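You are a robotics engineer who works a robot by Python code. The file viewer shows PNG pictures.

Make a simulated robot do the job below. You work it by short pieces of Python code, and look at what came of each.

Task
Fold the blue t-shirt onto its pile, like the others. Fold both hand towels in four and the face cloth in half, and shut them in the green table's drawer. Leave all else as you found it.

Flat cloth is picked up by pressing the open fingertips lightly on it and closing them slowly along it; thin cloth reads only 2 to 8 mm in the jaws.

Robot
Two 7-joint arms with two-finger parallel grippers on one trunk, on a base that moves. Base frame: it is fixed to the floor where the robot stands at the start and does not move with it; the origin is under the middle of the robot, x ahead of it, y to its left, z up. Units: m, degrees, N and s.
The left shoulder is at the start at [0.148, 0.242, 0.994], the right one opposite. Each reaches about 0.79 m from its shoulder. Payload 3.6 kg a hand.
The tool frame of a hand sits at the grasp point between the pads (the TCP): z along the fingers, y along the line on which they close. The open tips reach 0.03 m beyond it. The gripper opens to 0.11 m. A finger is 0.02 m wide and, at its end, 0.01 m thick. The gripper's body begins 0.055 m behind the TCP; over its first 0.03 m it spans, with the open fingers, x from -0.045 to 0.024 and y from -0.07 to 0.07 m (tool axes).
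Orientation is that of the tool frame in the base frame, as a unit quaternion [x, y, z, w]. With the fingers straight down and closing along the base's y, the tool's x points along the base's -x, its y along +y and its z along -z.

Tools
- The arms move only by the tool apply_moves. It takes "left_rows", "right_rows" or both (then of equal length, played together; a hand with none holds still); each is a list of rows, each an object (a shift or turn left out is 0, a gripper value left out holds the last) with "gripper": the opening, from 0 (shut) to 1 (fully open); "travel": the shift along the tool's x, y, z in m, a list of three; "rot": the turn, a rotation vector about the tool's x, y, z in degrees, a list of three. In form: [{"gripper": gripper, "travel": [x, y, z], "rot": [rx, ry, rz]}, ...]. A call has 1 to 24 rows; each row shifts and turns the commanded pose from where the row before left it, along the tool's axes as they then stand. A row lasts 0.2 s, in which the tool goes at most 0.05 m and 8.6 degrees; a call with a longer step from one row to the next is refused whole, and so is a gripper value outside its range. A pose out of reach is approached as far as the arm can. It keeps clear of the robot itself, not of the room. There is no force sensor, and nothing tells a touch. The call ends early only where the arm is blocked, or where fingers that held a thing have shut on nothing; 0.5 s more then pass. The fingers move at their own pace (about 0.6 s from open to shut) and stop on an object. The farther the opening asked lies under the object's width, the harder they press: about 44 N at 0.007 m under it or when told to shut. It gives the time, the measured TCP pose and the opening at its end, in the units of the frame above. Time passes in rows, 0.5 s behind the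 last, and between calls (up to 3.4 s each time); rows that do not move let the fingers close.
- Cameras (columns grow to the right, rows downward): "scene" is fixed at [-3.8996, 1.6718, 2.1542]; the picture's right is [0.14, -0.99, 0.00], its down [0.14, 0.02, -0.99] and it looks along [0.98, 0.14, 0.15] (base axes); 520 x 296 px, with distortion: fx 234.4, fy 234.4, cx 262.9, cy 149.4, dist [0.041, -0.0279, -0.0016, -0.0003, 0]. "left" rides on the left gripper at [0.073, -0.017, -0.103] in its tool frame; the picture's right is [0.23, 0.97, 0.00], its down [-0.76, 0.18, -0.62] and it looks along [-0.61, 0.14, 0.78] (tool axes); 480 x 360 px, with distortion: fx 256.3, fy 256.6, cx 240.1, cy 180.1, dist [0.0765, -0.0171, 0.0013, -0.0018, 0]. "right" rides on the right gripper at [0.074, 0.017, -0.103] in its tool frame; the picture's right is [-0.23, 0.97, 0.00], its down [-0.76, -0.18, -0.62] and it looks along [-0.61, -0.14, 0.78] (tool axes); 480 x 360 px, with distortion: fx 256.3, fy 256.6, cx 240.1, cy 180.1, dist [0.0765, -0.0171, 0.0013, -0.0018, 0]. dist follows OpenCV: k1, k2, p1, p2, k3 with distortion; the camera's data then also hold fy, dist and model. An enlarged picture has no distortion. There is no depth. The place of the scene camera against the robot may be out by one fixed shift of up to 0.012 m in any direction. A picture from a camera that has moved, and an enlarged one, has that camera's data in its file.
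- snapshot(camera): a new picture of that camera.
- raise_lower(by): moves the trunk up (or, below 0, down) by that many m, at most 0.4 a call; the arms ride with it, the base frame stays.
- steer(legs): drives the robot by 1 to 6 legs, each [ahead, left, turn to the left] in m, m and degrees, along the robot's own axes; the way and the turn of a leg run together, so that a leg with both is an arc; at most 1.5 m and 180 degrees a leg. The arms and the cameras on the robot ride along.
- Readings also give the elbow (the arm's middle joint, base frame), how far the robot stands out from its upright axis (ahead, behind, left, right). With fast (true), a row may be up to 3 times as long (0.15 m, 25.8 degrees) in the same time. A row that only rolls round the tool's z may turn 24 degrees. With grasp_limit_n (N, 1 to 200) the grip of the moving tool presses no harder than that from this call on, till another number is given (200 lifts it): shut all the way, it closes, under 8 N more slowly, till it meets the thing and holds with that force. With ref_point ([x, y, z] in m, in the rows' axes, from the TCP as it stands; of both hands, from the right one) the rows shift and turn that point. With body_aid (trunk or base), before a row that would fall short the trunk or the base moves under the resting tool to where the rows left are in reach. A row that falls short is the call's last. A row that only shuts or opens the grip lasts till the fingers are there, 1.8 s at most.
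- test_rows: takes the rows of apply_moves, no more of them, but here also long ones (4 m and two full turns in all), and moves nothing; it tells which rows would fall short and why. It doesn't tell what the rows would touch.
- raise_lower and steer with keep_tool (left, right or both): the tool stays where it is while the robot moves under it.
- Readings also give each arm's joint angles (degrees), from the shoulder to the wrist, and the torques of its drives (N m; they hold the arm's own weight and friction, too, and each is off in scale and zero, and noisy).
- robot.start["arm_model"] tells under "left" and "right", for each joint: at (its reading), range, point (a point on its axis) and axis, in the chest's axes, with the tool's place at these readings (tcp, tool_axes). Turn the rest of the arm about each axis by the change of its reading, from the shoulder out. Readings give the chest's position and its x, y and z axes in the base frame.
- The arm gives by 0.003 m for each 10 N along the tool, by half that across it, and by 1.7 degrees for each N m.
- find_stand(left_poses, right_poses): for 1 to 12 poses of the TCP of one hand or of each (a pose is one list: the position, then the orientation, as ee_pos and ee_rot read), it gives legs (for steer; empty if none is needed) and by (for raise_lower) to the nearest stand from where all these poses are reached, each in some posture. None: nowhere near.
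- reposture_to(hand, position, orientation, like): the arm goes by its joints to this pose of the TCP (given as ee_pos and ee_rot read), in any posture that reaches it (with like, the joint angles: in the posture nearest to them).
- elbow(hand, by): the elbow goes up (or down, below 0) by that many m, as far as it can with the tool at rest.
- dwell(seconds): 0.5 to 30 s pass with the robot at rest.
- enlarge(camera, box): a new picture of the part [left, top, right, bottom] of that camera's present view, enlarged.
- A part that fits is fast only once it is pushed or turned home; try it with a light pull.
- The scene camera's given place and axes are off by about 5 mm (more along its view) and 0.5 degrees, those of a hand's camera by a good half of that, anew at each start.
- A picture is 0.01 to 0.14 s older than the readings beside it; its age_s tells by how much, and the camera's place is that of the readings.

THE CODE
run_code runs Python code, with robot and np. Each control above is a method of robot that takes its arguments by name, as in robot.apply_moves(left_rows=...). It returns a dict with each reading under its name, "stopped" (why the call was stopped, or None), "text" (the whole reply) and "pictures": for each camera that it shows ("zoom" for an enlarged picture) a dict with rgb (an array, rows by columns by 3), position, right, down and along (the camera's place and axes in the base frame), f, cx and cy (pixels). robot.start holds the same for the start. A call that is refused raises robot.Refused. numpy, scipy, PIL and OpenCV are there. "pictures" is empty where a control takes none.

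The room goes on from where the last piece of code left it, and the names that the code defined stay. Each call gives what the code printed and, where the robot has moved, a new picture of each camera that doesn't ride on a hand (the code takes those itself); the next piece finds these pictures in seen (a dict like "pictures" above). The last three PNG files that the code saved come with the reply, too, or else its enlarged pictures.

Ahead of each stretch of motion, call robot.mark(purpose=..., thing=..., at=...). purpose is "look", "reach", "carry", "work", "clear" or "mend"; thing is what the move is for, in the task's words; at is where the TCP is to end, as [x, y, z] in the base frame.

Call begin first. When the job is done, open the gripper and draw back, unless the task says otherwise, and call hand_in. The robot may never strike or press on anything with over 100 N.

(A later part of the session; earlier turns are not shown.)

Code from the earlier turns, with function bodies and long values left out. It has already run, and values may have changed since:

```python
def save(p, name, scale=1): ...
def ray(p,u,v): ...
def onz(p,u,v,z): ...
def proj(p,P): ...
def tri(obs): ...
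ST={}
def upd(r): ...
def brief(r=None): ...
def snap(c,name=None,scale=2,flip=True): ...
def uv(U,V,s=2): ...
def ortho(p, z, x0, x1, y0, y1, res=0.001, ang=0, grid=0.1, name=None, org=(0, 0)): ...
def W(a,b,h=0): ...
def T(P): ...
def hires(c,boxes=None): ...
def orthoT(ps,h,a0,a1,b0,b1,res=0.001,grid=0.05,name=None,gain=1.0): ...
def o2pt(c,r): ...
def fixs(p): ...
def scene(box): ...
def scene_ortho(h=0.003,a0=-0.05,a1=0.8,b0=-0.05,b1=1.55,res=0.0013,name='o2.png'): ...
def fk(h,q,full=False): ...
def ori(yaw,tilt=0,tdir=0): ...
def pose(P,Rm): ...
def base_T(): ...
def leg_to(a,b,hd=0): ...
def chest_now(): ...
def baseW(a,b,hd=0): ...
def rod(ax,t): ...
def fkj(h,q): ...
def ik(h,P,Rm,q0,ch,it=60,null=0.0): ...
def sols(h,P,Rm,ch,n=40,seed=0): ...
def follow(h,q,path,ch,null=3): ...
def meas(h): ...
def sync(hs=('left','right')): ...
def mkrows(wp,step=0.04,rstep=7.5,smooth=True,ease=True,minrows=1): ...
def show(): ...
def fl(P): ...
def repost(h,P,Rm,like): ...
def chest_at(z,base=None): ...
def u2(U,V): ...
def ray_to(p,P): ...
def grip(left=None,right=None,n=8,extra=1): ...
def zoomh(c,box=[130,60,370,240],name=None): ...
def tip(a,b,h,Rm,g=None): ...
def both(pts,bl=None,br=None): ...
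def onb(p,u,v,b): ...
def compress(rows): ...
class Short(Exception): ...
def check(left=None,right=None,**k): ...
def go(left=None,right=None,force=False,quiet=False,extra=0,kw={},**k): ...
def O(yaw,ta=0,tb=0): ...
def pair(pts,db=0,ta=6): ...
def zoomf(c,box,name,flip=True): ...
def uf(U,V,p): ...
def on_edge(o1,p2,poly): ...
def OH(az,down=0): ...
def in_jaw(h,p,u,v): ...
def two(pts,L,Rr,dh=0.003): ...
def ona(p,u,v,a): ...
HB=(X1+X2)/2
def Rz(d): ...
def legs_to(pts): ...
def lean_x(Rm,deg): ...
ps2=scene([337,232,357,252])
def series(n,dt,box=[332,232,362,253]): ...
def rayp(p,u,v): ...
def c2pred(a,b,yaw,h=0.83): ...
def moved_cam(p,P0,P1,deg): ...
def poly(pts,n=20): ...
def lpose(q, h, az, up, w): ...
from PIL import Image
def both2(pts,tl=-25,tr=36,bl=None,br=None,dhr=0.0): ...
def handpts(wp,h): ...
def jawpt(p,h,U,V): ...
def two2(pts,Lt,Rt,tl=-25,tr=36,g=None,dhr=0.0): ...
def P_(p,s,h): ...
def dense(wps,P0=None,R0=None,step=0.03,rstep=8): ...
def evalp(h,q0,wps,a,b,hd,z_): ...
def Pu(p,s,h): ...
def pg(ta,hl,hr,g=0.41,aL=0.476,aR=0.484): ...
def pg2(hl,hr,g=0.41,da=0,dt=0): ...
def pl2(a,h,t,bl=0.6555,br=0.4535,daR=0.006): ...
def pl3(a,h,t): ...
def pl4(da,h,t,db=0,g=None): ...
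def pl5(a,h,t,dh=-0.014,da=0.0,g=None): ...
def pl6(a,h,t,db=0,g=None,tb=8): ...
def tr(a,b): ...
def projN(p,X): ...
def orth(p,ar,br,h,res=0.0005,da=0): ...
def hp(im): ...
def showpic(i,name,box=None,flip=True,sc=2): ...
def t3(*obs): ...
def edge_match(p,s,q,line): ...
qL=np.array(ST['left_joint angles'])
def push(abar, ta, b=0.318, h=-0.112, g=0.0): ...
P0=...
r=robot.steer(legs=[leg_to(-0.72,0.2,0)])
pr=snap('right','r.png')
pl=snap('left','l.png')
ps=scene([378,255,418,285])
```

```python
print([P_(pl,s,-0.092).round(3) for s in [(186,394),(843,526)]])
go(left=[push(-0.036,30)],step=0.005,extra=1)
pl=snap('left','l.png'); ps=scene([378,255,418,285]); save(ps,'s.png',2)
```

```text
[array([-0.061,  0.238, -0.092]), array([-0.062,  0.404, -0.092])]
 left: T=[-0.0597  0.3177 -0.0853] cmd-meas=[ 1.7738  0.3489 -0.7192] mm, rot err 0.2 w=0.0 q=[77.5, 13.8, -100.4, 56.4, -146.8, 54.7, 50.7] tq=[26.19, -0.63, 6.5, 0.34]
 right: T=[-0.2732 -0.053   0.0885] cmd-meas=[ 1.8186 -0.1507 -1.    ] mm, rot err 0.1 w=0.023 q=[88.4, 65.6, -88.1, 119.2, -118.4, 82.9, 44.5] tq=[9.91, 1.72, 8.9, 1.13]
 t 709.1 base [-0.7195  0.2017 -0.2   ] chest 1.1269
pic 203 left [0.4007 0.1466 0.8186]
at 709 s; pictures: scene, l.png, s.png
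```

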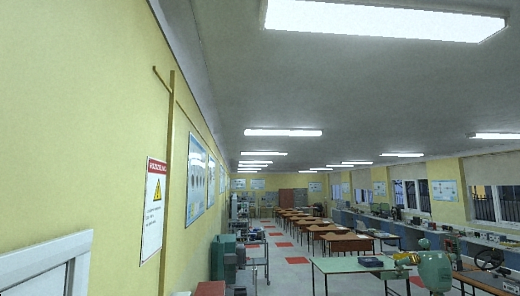

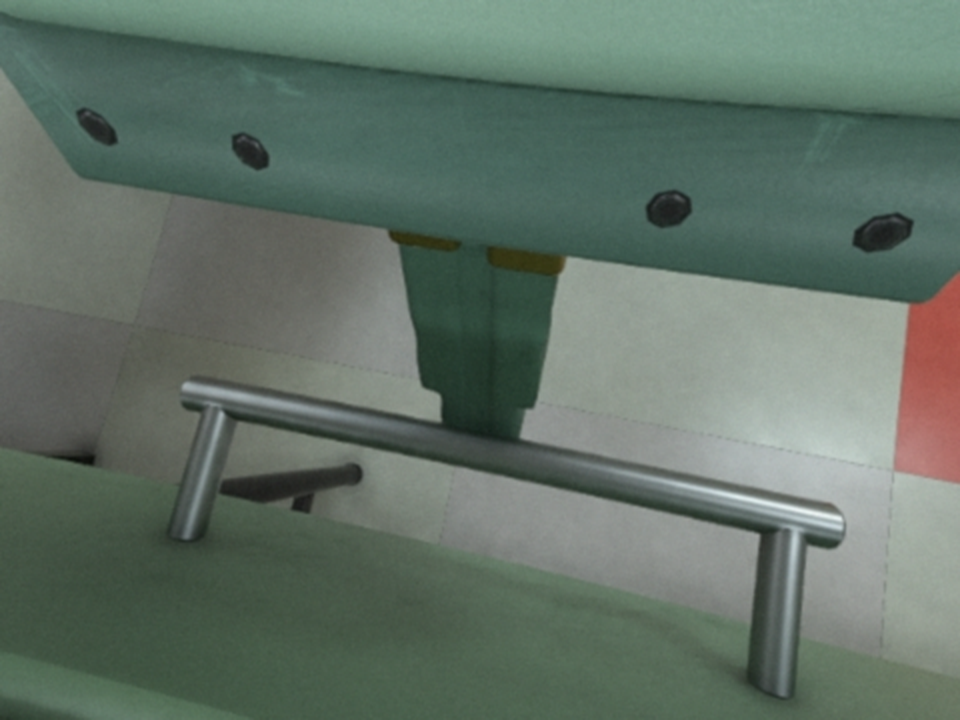

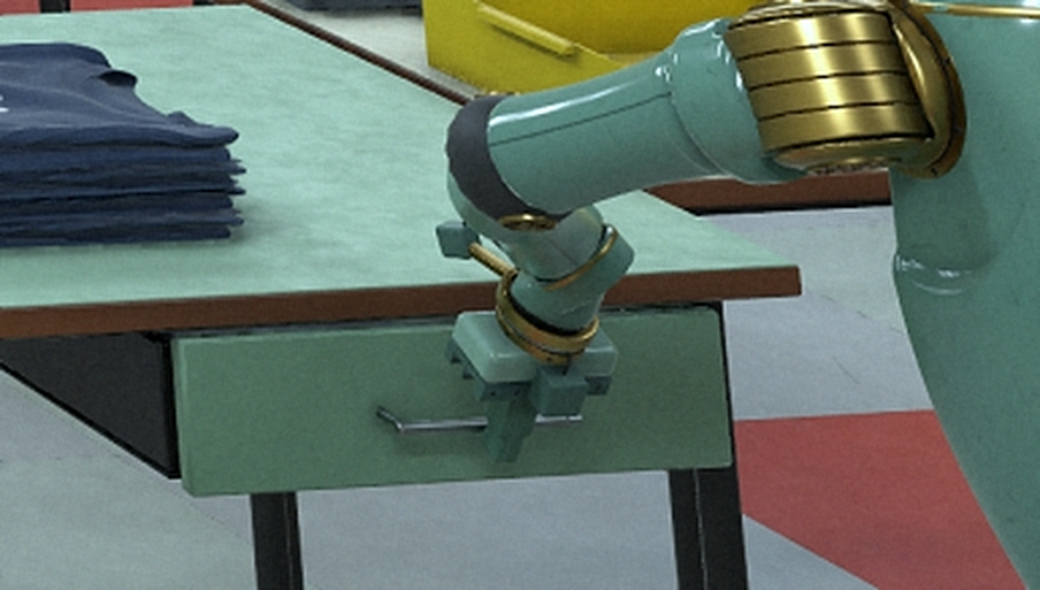

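```python
go(left=[push(-0.029,30)],step=0.003,extra=1)
pl=snap('left','l.png'); print([P_(pl,s,-0.092).round(3) for s in [(186,394),(843,526)]]); ps=scene([378,255,418,285]); save(ps,'s.png',2)
```

```text
left: T=[-0.0527  0.3176 -0.0855] cmd-meas=[ 1.7646  0.369  -0.5192] mm, rot err 0.2 w=0.0 q=[77.4, 12.6, -99.9, 53.4, -145.3, 53.7, 48.8] tq=[26.84, -0.75, 6.22, 0.57]
 right: T=[-0.2731 -0.0531  0.0884] cmd-meas=[ 1.7462 -0.0292 -0.9   ] mm, rot err 0.1 w=0.023 q=[88.4, 65.6, -88.1, 119.2, -118.4, 82.9, 44.5] tq=[10.21, 2.1, 8.87, 1.36]
 t 710.2 base [-0.7195  0.2017 -0.2   ] chest 1.1269
pic 204 left [0.4073 0.1484 0.8185]
[array([-0.035,  0.239, -0.092]), array([-0.036,  0.404, -0.092])]
at 710 s; pictures: scene, l.png, s.png
```

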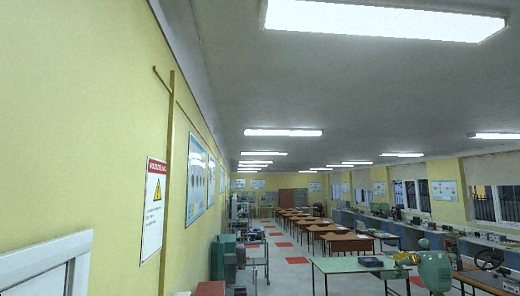

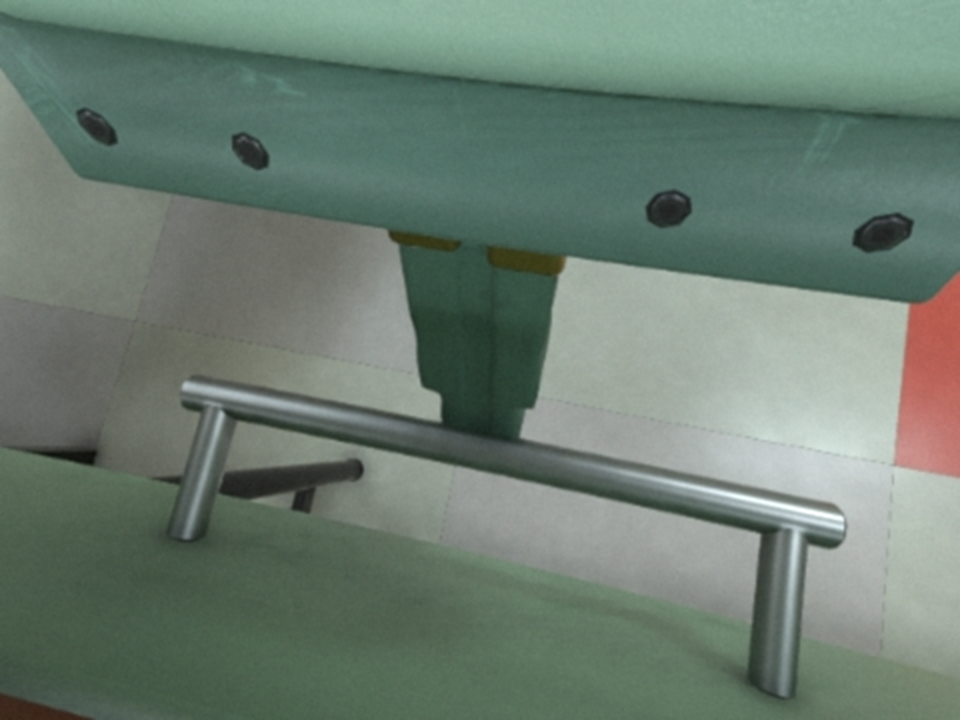

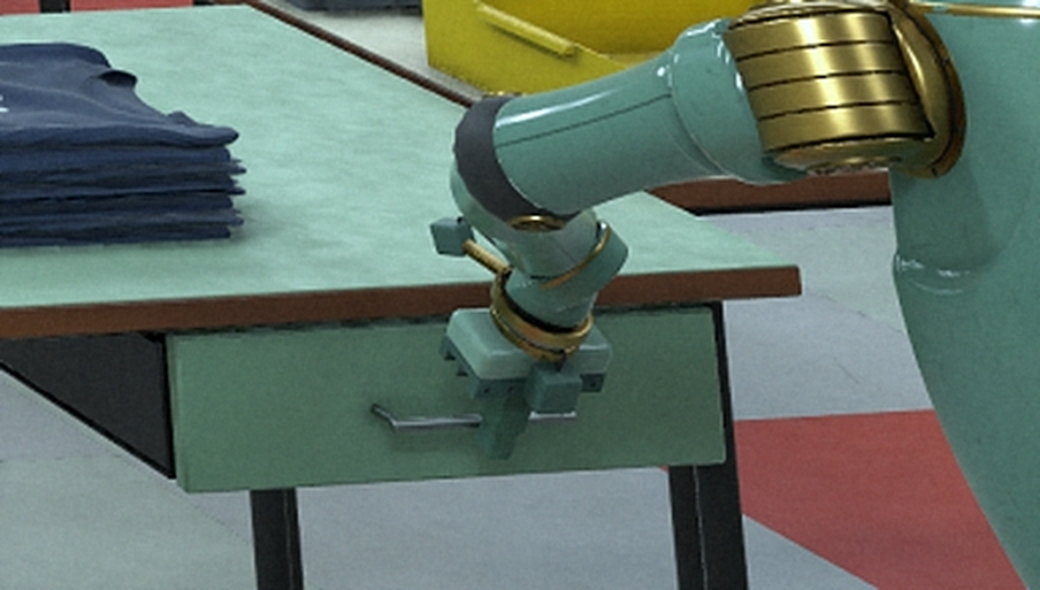

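```python
go(left=[push(-0.023,30)],step=0.003,extra=1)
pl=snap('left','l.png'); ps=scene([378,255,418,285]); save(ps,'s.png',2)
```

```text
left: T=[-0.0511  0.3175 -0.0858] cmd-meas=[ 6.1399  0.4706 -0.2192] mm, rot err 0.6 w=0.0 q=[77.3, 11.8, -99.5, 51.7, -143.9, 53.4, 47.3] tq=[34.71, -0.72, 8.68, -3.54]
 right: T=[-0.274  -0.053   0.0891] cmd-meas=[ 2.6432 -0.1531 -1.6   ] mm, rot err 0.2 w=0.023 q=[88.4, 65.6, -88.1, 119.2, -118.4, 82.9, 44.5] tq=[10.41, 2.46, 9.14, 1.48]
 t 710.9 base [-0.7197  0.2016 -0.1   ] chest 1.1271
pic 205 left [0.4096 0.1487 0.818 ]
at 711 s; pictures: scene, l.png, s.png
```

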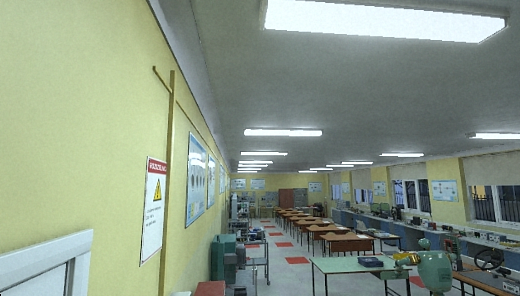

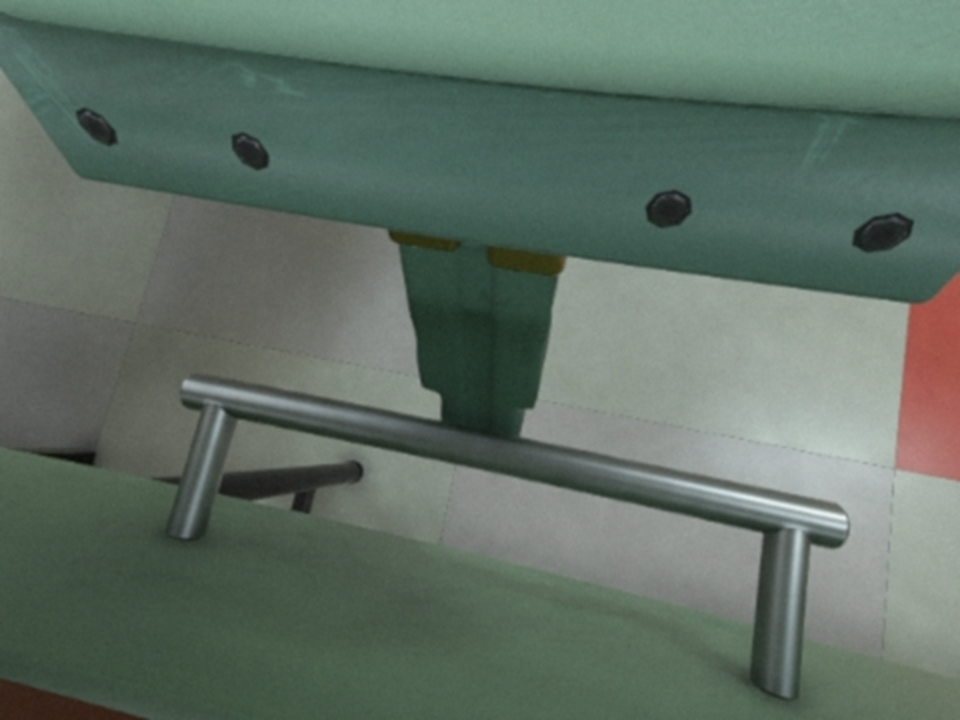

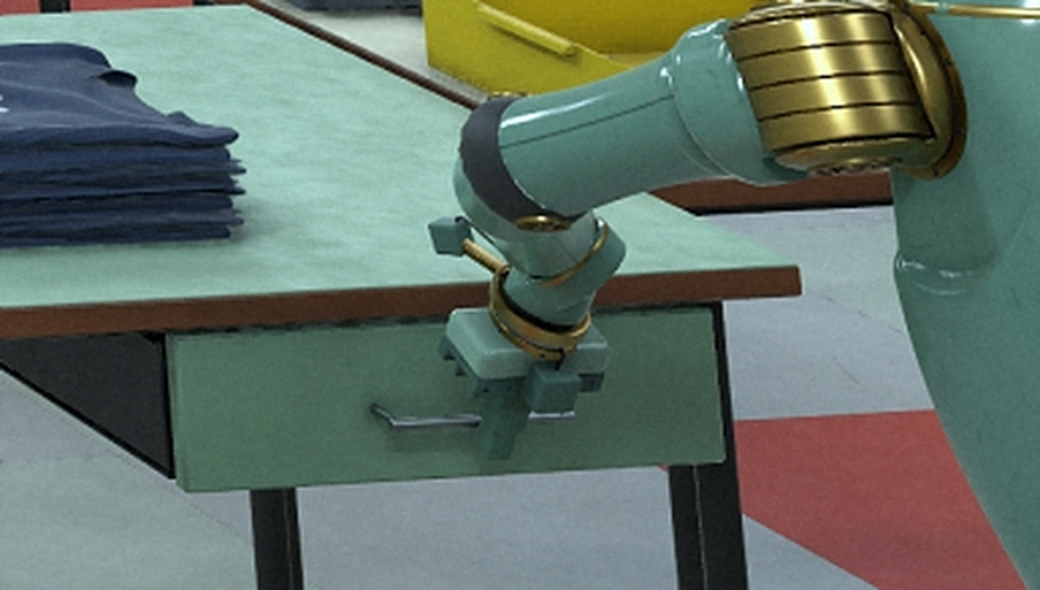

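```python
Lw=[tip(-0.09,0.32,-0.105,O(-180,30,0),0.1),tip(-0.17,0.36,-0.02,O(-180,34,0),0.7),tip(-0.21,0.40,0.08,O(-180,40,0),1.0)]
Rw=[tip(-0.272,-0.045,0.062,O(166,5,13),0.3),tip(-0.27,-0.02,0.07,O(172,12,8),0.7),tip(-0.27,0.0,0.08,O(178,18,4),1.0)]
robot.mark(purpose='clear',thing="green table's drawer",at=fl(Lw[-1][0]))
go(left=Lw,right=Rw,step=0.035)
pl=snap('left','l.png'); ps=scene([362,250,412,287]); save(ps,'s.png',2); ps2=scene([300,235,440,296]); save(ps2,'s2.png',2)
```

```text
Traceback (most recent call last):
  File "code286", line 4, in <module>
    go(left=Lw,right=Rw,step=0.035)
    ~~^^^^^^^^^^^^^^^^^^^^^^^^^^^^^
  File "code23", line 20, in go
    if 'every row is in reach' not in t and not force: raise Short(t)
                                                       ^^^^^^^^^^^^^^
Short: left hand would fall short: row 9 (row 9: joint 3, 5 at its end (1 is at the shoulder); short by 0.033 m and 2.0 degrees; another posture of the arm reaches the last pose; with body_aid the robot looks for a place from which the rows are in reach)
at 711 s; pictures: scene
```

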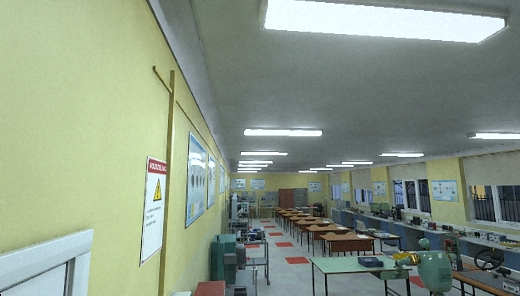

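```python
Lw=[tip(-0.09,0.32,-0.105,O(-180,28,0),0.1),tip(-0.15,0.35,-0.02,O(-180,24,0),0.7),tip(-0.18,0.39,0.08,O(-180,20,0),1.0)]
Rw=[tip(-0.272,-0.045,0.062,O(166,5,13),0.3),tip(-0.27,-0.03,0.07,O(170,8,10),0.7),tip(-0.27,-0.01,0.08,O(174,10,6),1.0)]
robot.mark(purpose='clear',thing="green table's drawer",at=fl(Lw[-1][0]))
go(left=Lw,right=Rw,step=0.035)
pl=snap('left','l.png'); ps=scene([362,250,412,287]); save(ps,'s.png',2); ps2=scene([300,235,440,296]); save(ps2,'s2.png',2)
```

```text
left: T=[-0.1918  0.3903  0.1088] cmd-meas=[ 1.5618 -0.2803 -0.6092] mm, rot err 0.5 w=0.1101 q=[103.6, 45.4, -103.1, 113.7, -138.2, 85.0, 49.0] tq=[18.49, -0.96, 7.48, -0.24]
 right: T=[-0.2773 -0.0118  0.1107] cmd-meas=[ 2.068  -1.2445 -1.3176] mm, rot err 0.2 w=0.1101 q=[94.2, 57.7, -91.1, 126.8, -132.7, 92.3, 49.4] tq=[10.78, 0.48, 8.82, 0.86]
 t 713.8 base [-0.7195  0.2017 -0.2   ] chest 1.1276
pic 206 left [0.2744 0.1902 1.009 ]
at 714 s; pictures: scene, l.png, s.png, s2.png
```

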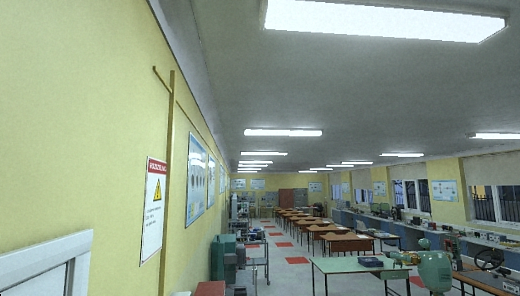

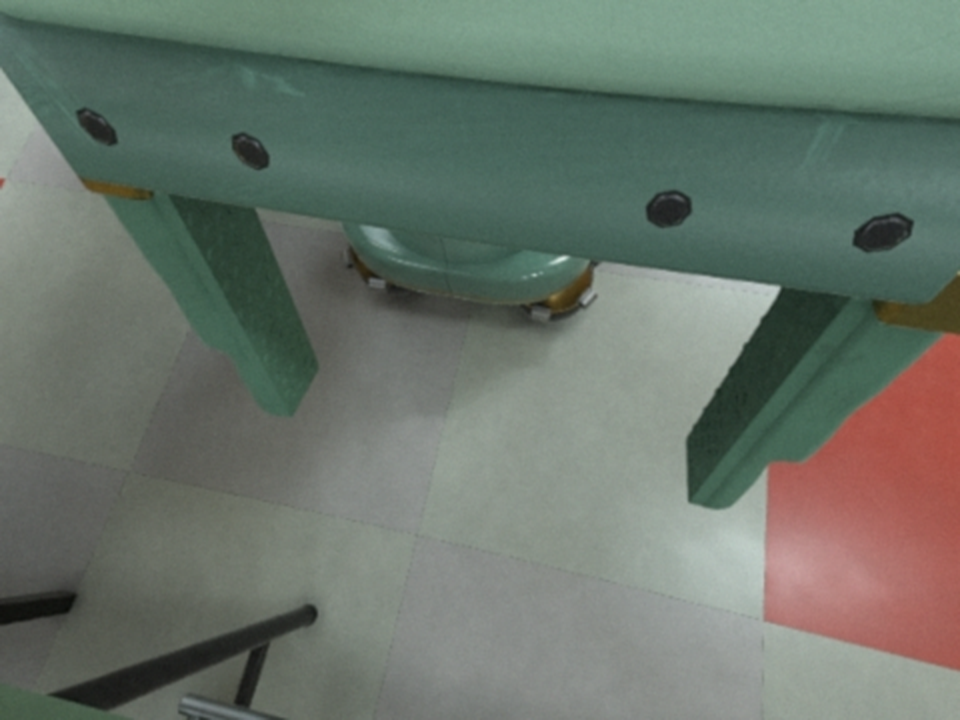

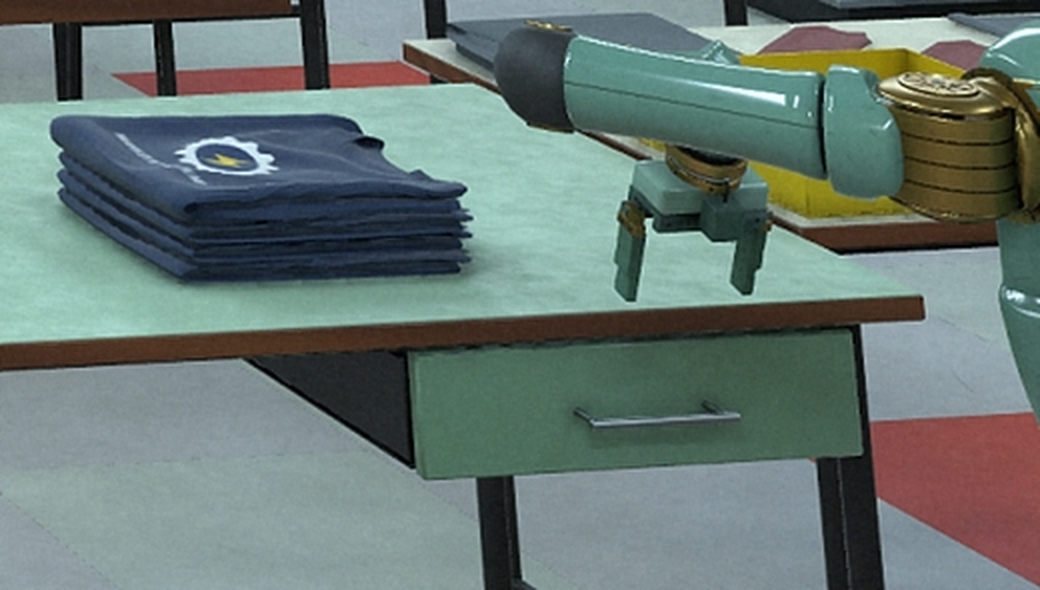

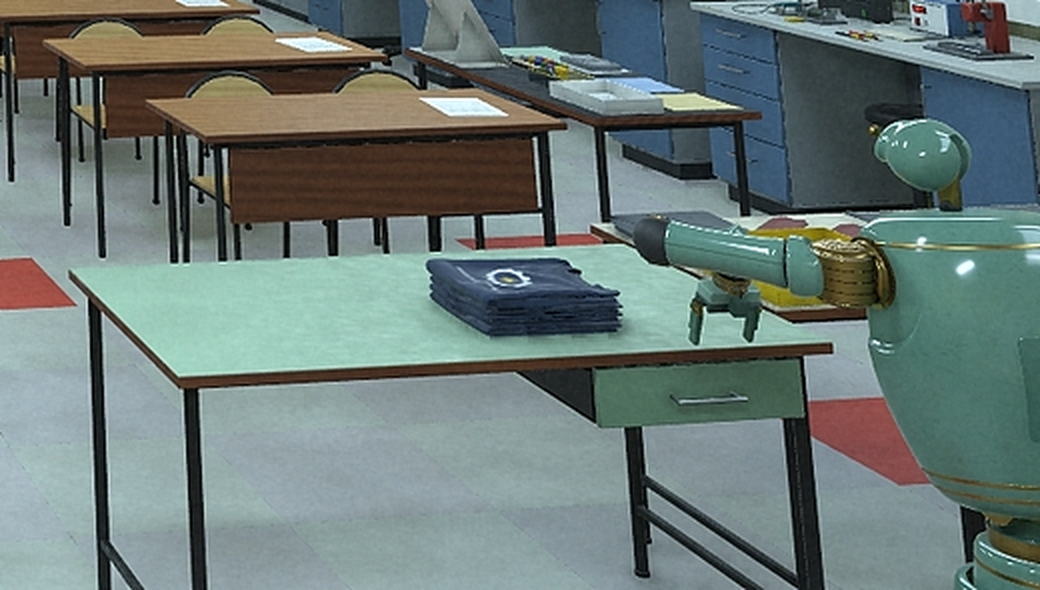

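```python
ps=scene([378,255,418,285]); save(ps,'s.png',2)
s0=robot.start['pictures']['scene']['rgb']; s1=robot.snapshot(camera='scene')['pictures']['scene']['rgb']
im=np.vstack([s0[190:296,290:520],s1[190:296,290:520]])
Image.fromarray(im).resize((1035,954),Image.LANCZOS).save('cmp.png')
```

```text
at 714 s; pictures: s.png, cmp.png
```

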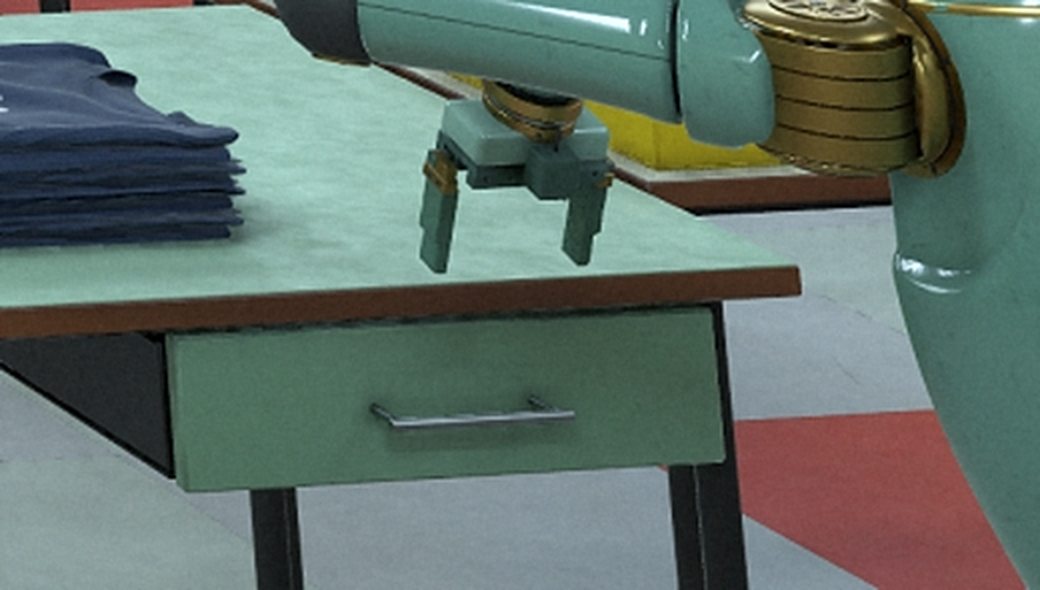

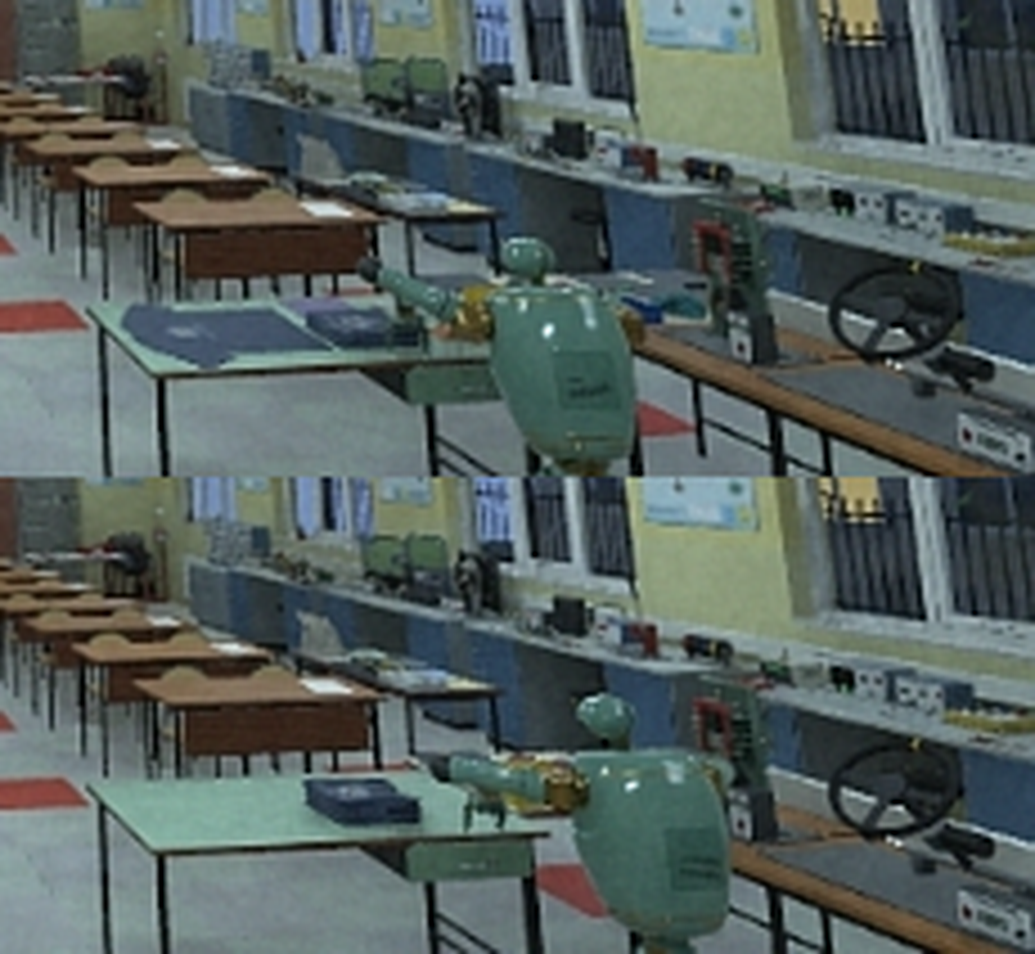

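Request:
hand_in()

```text
Handed in.
```

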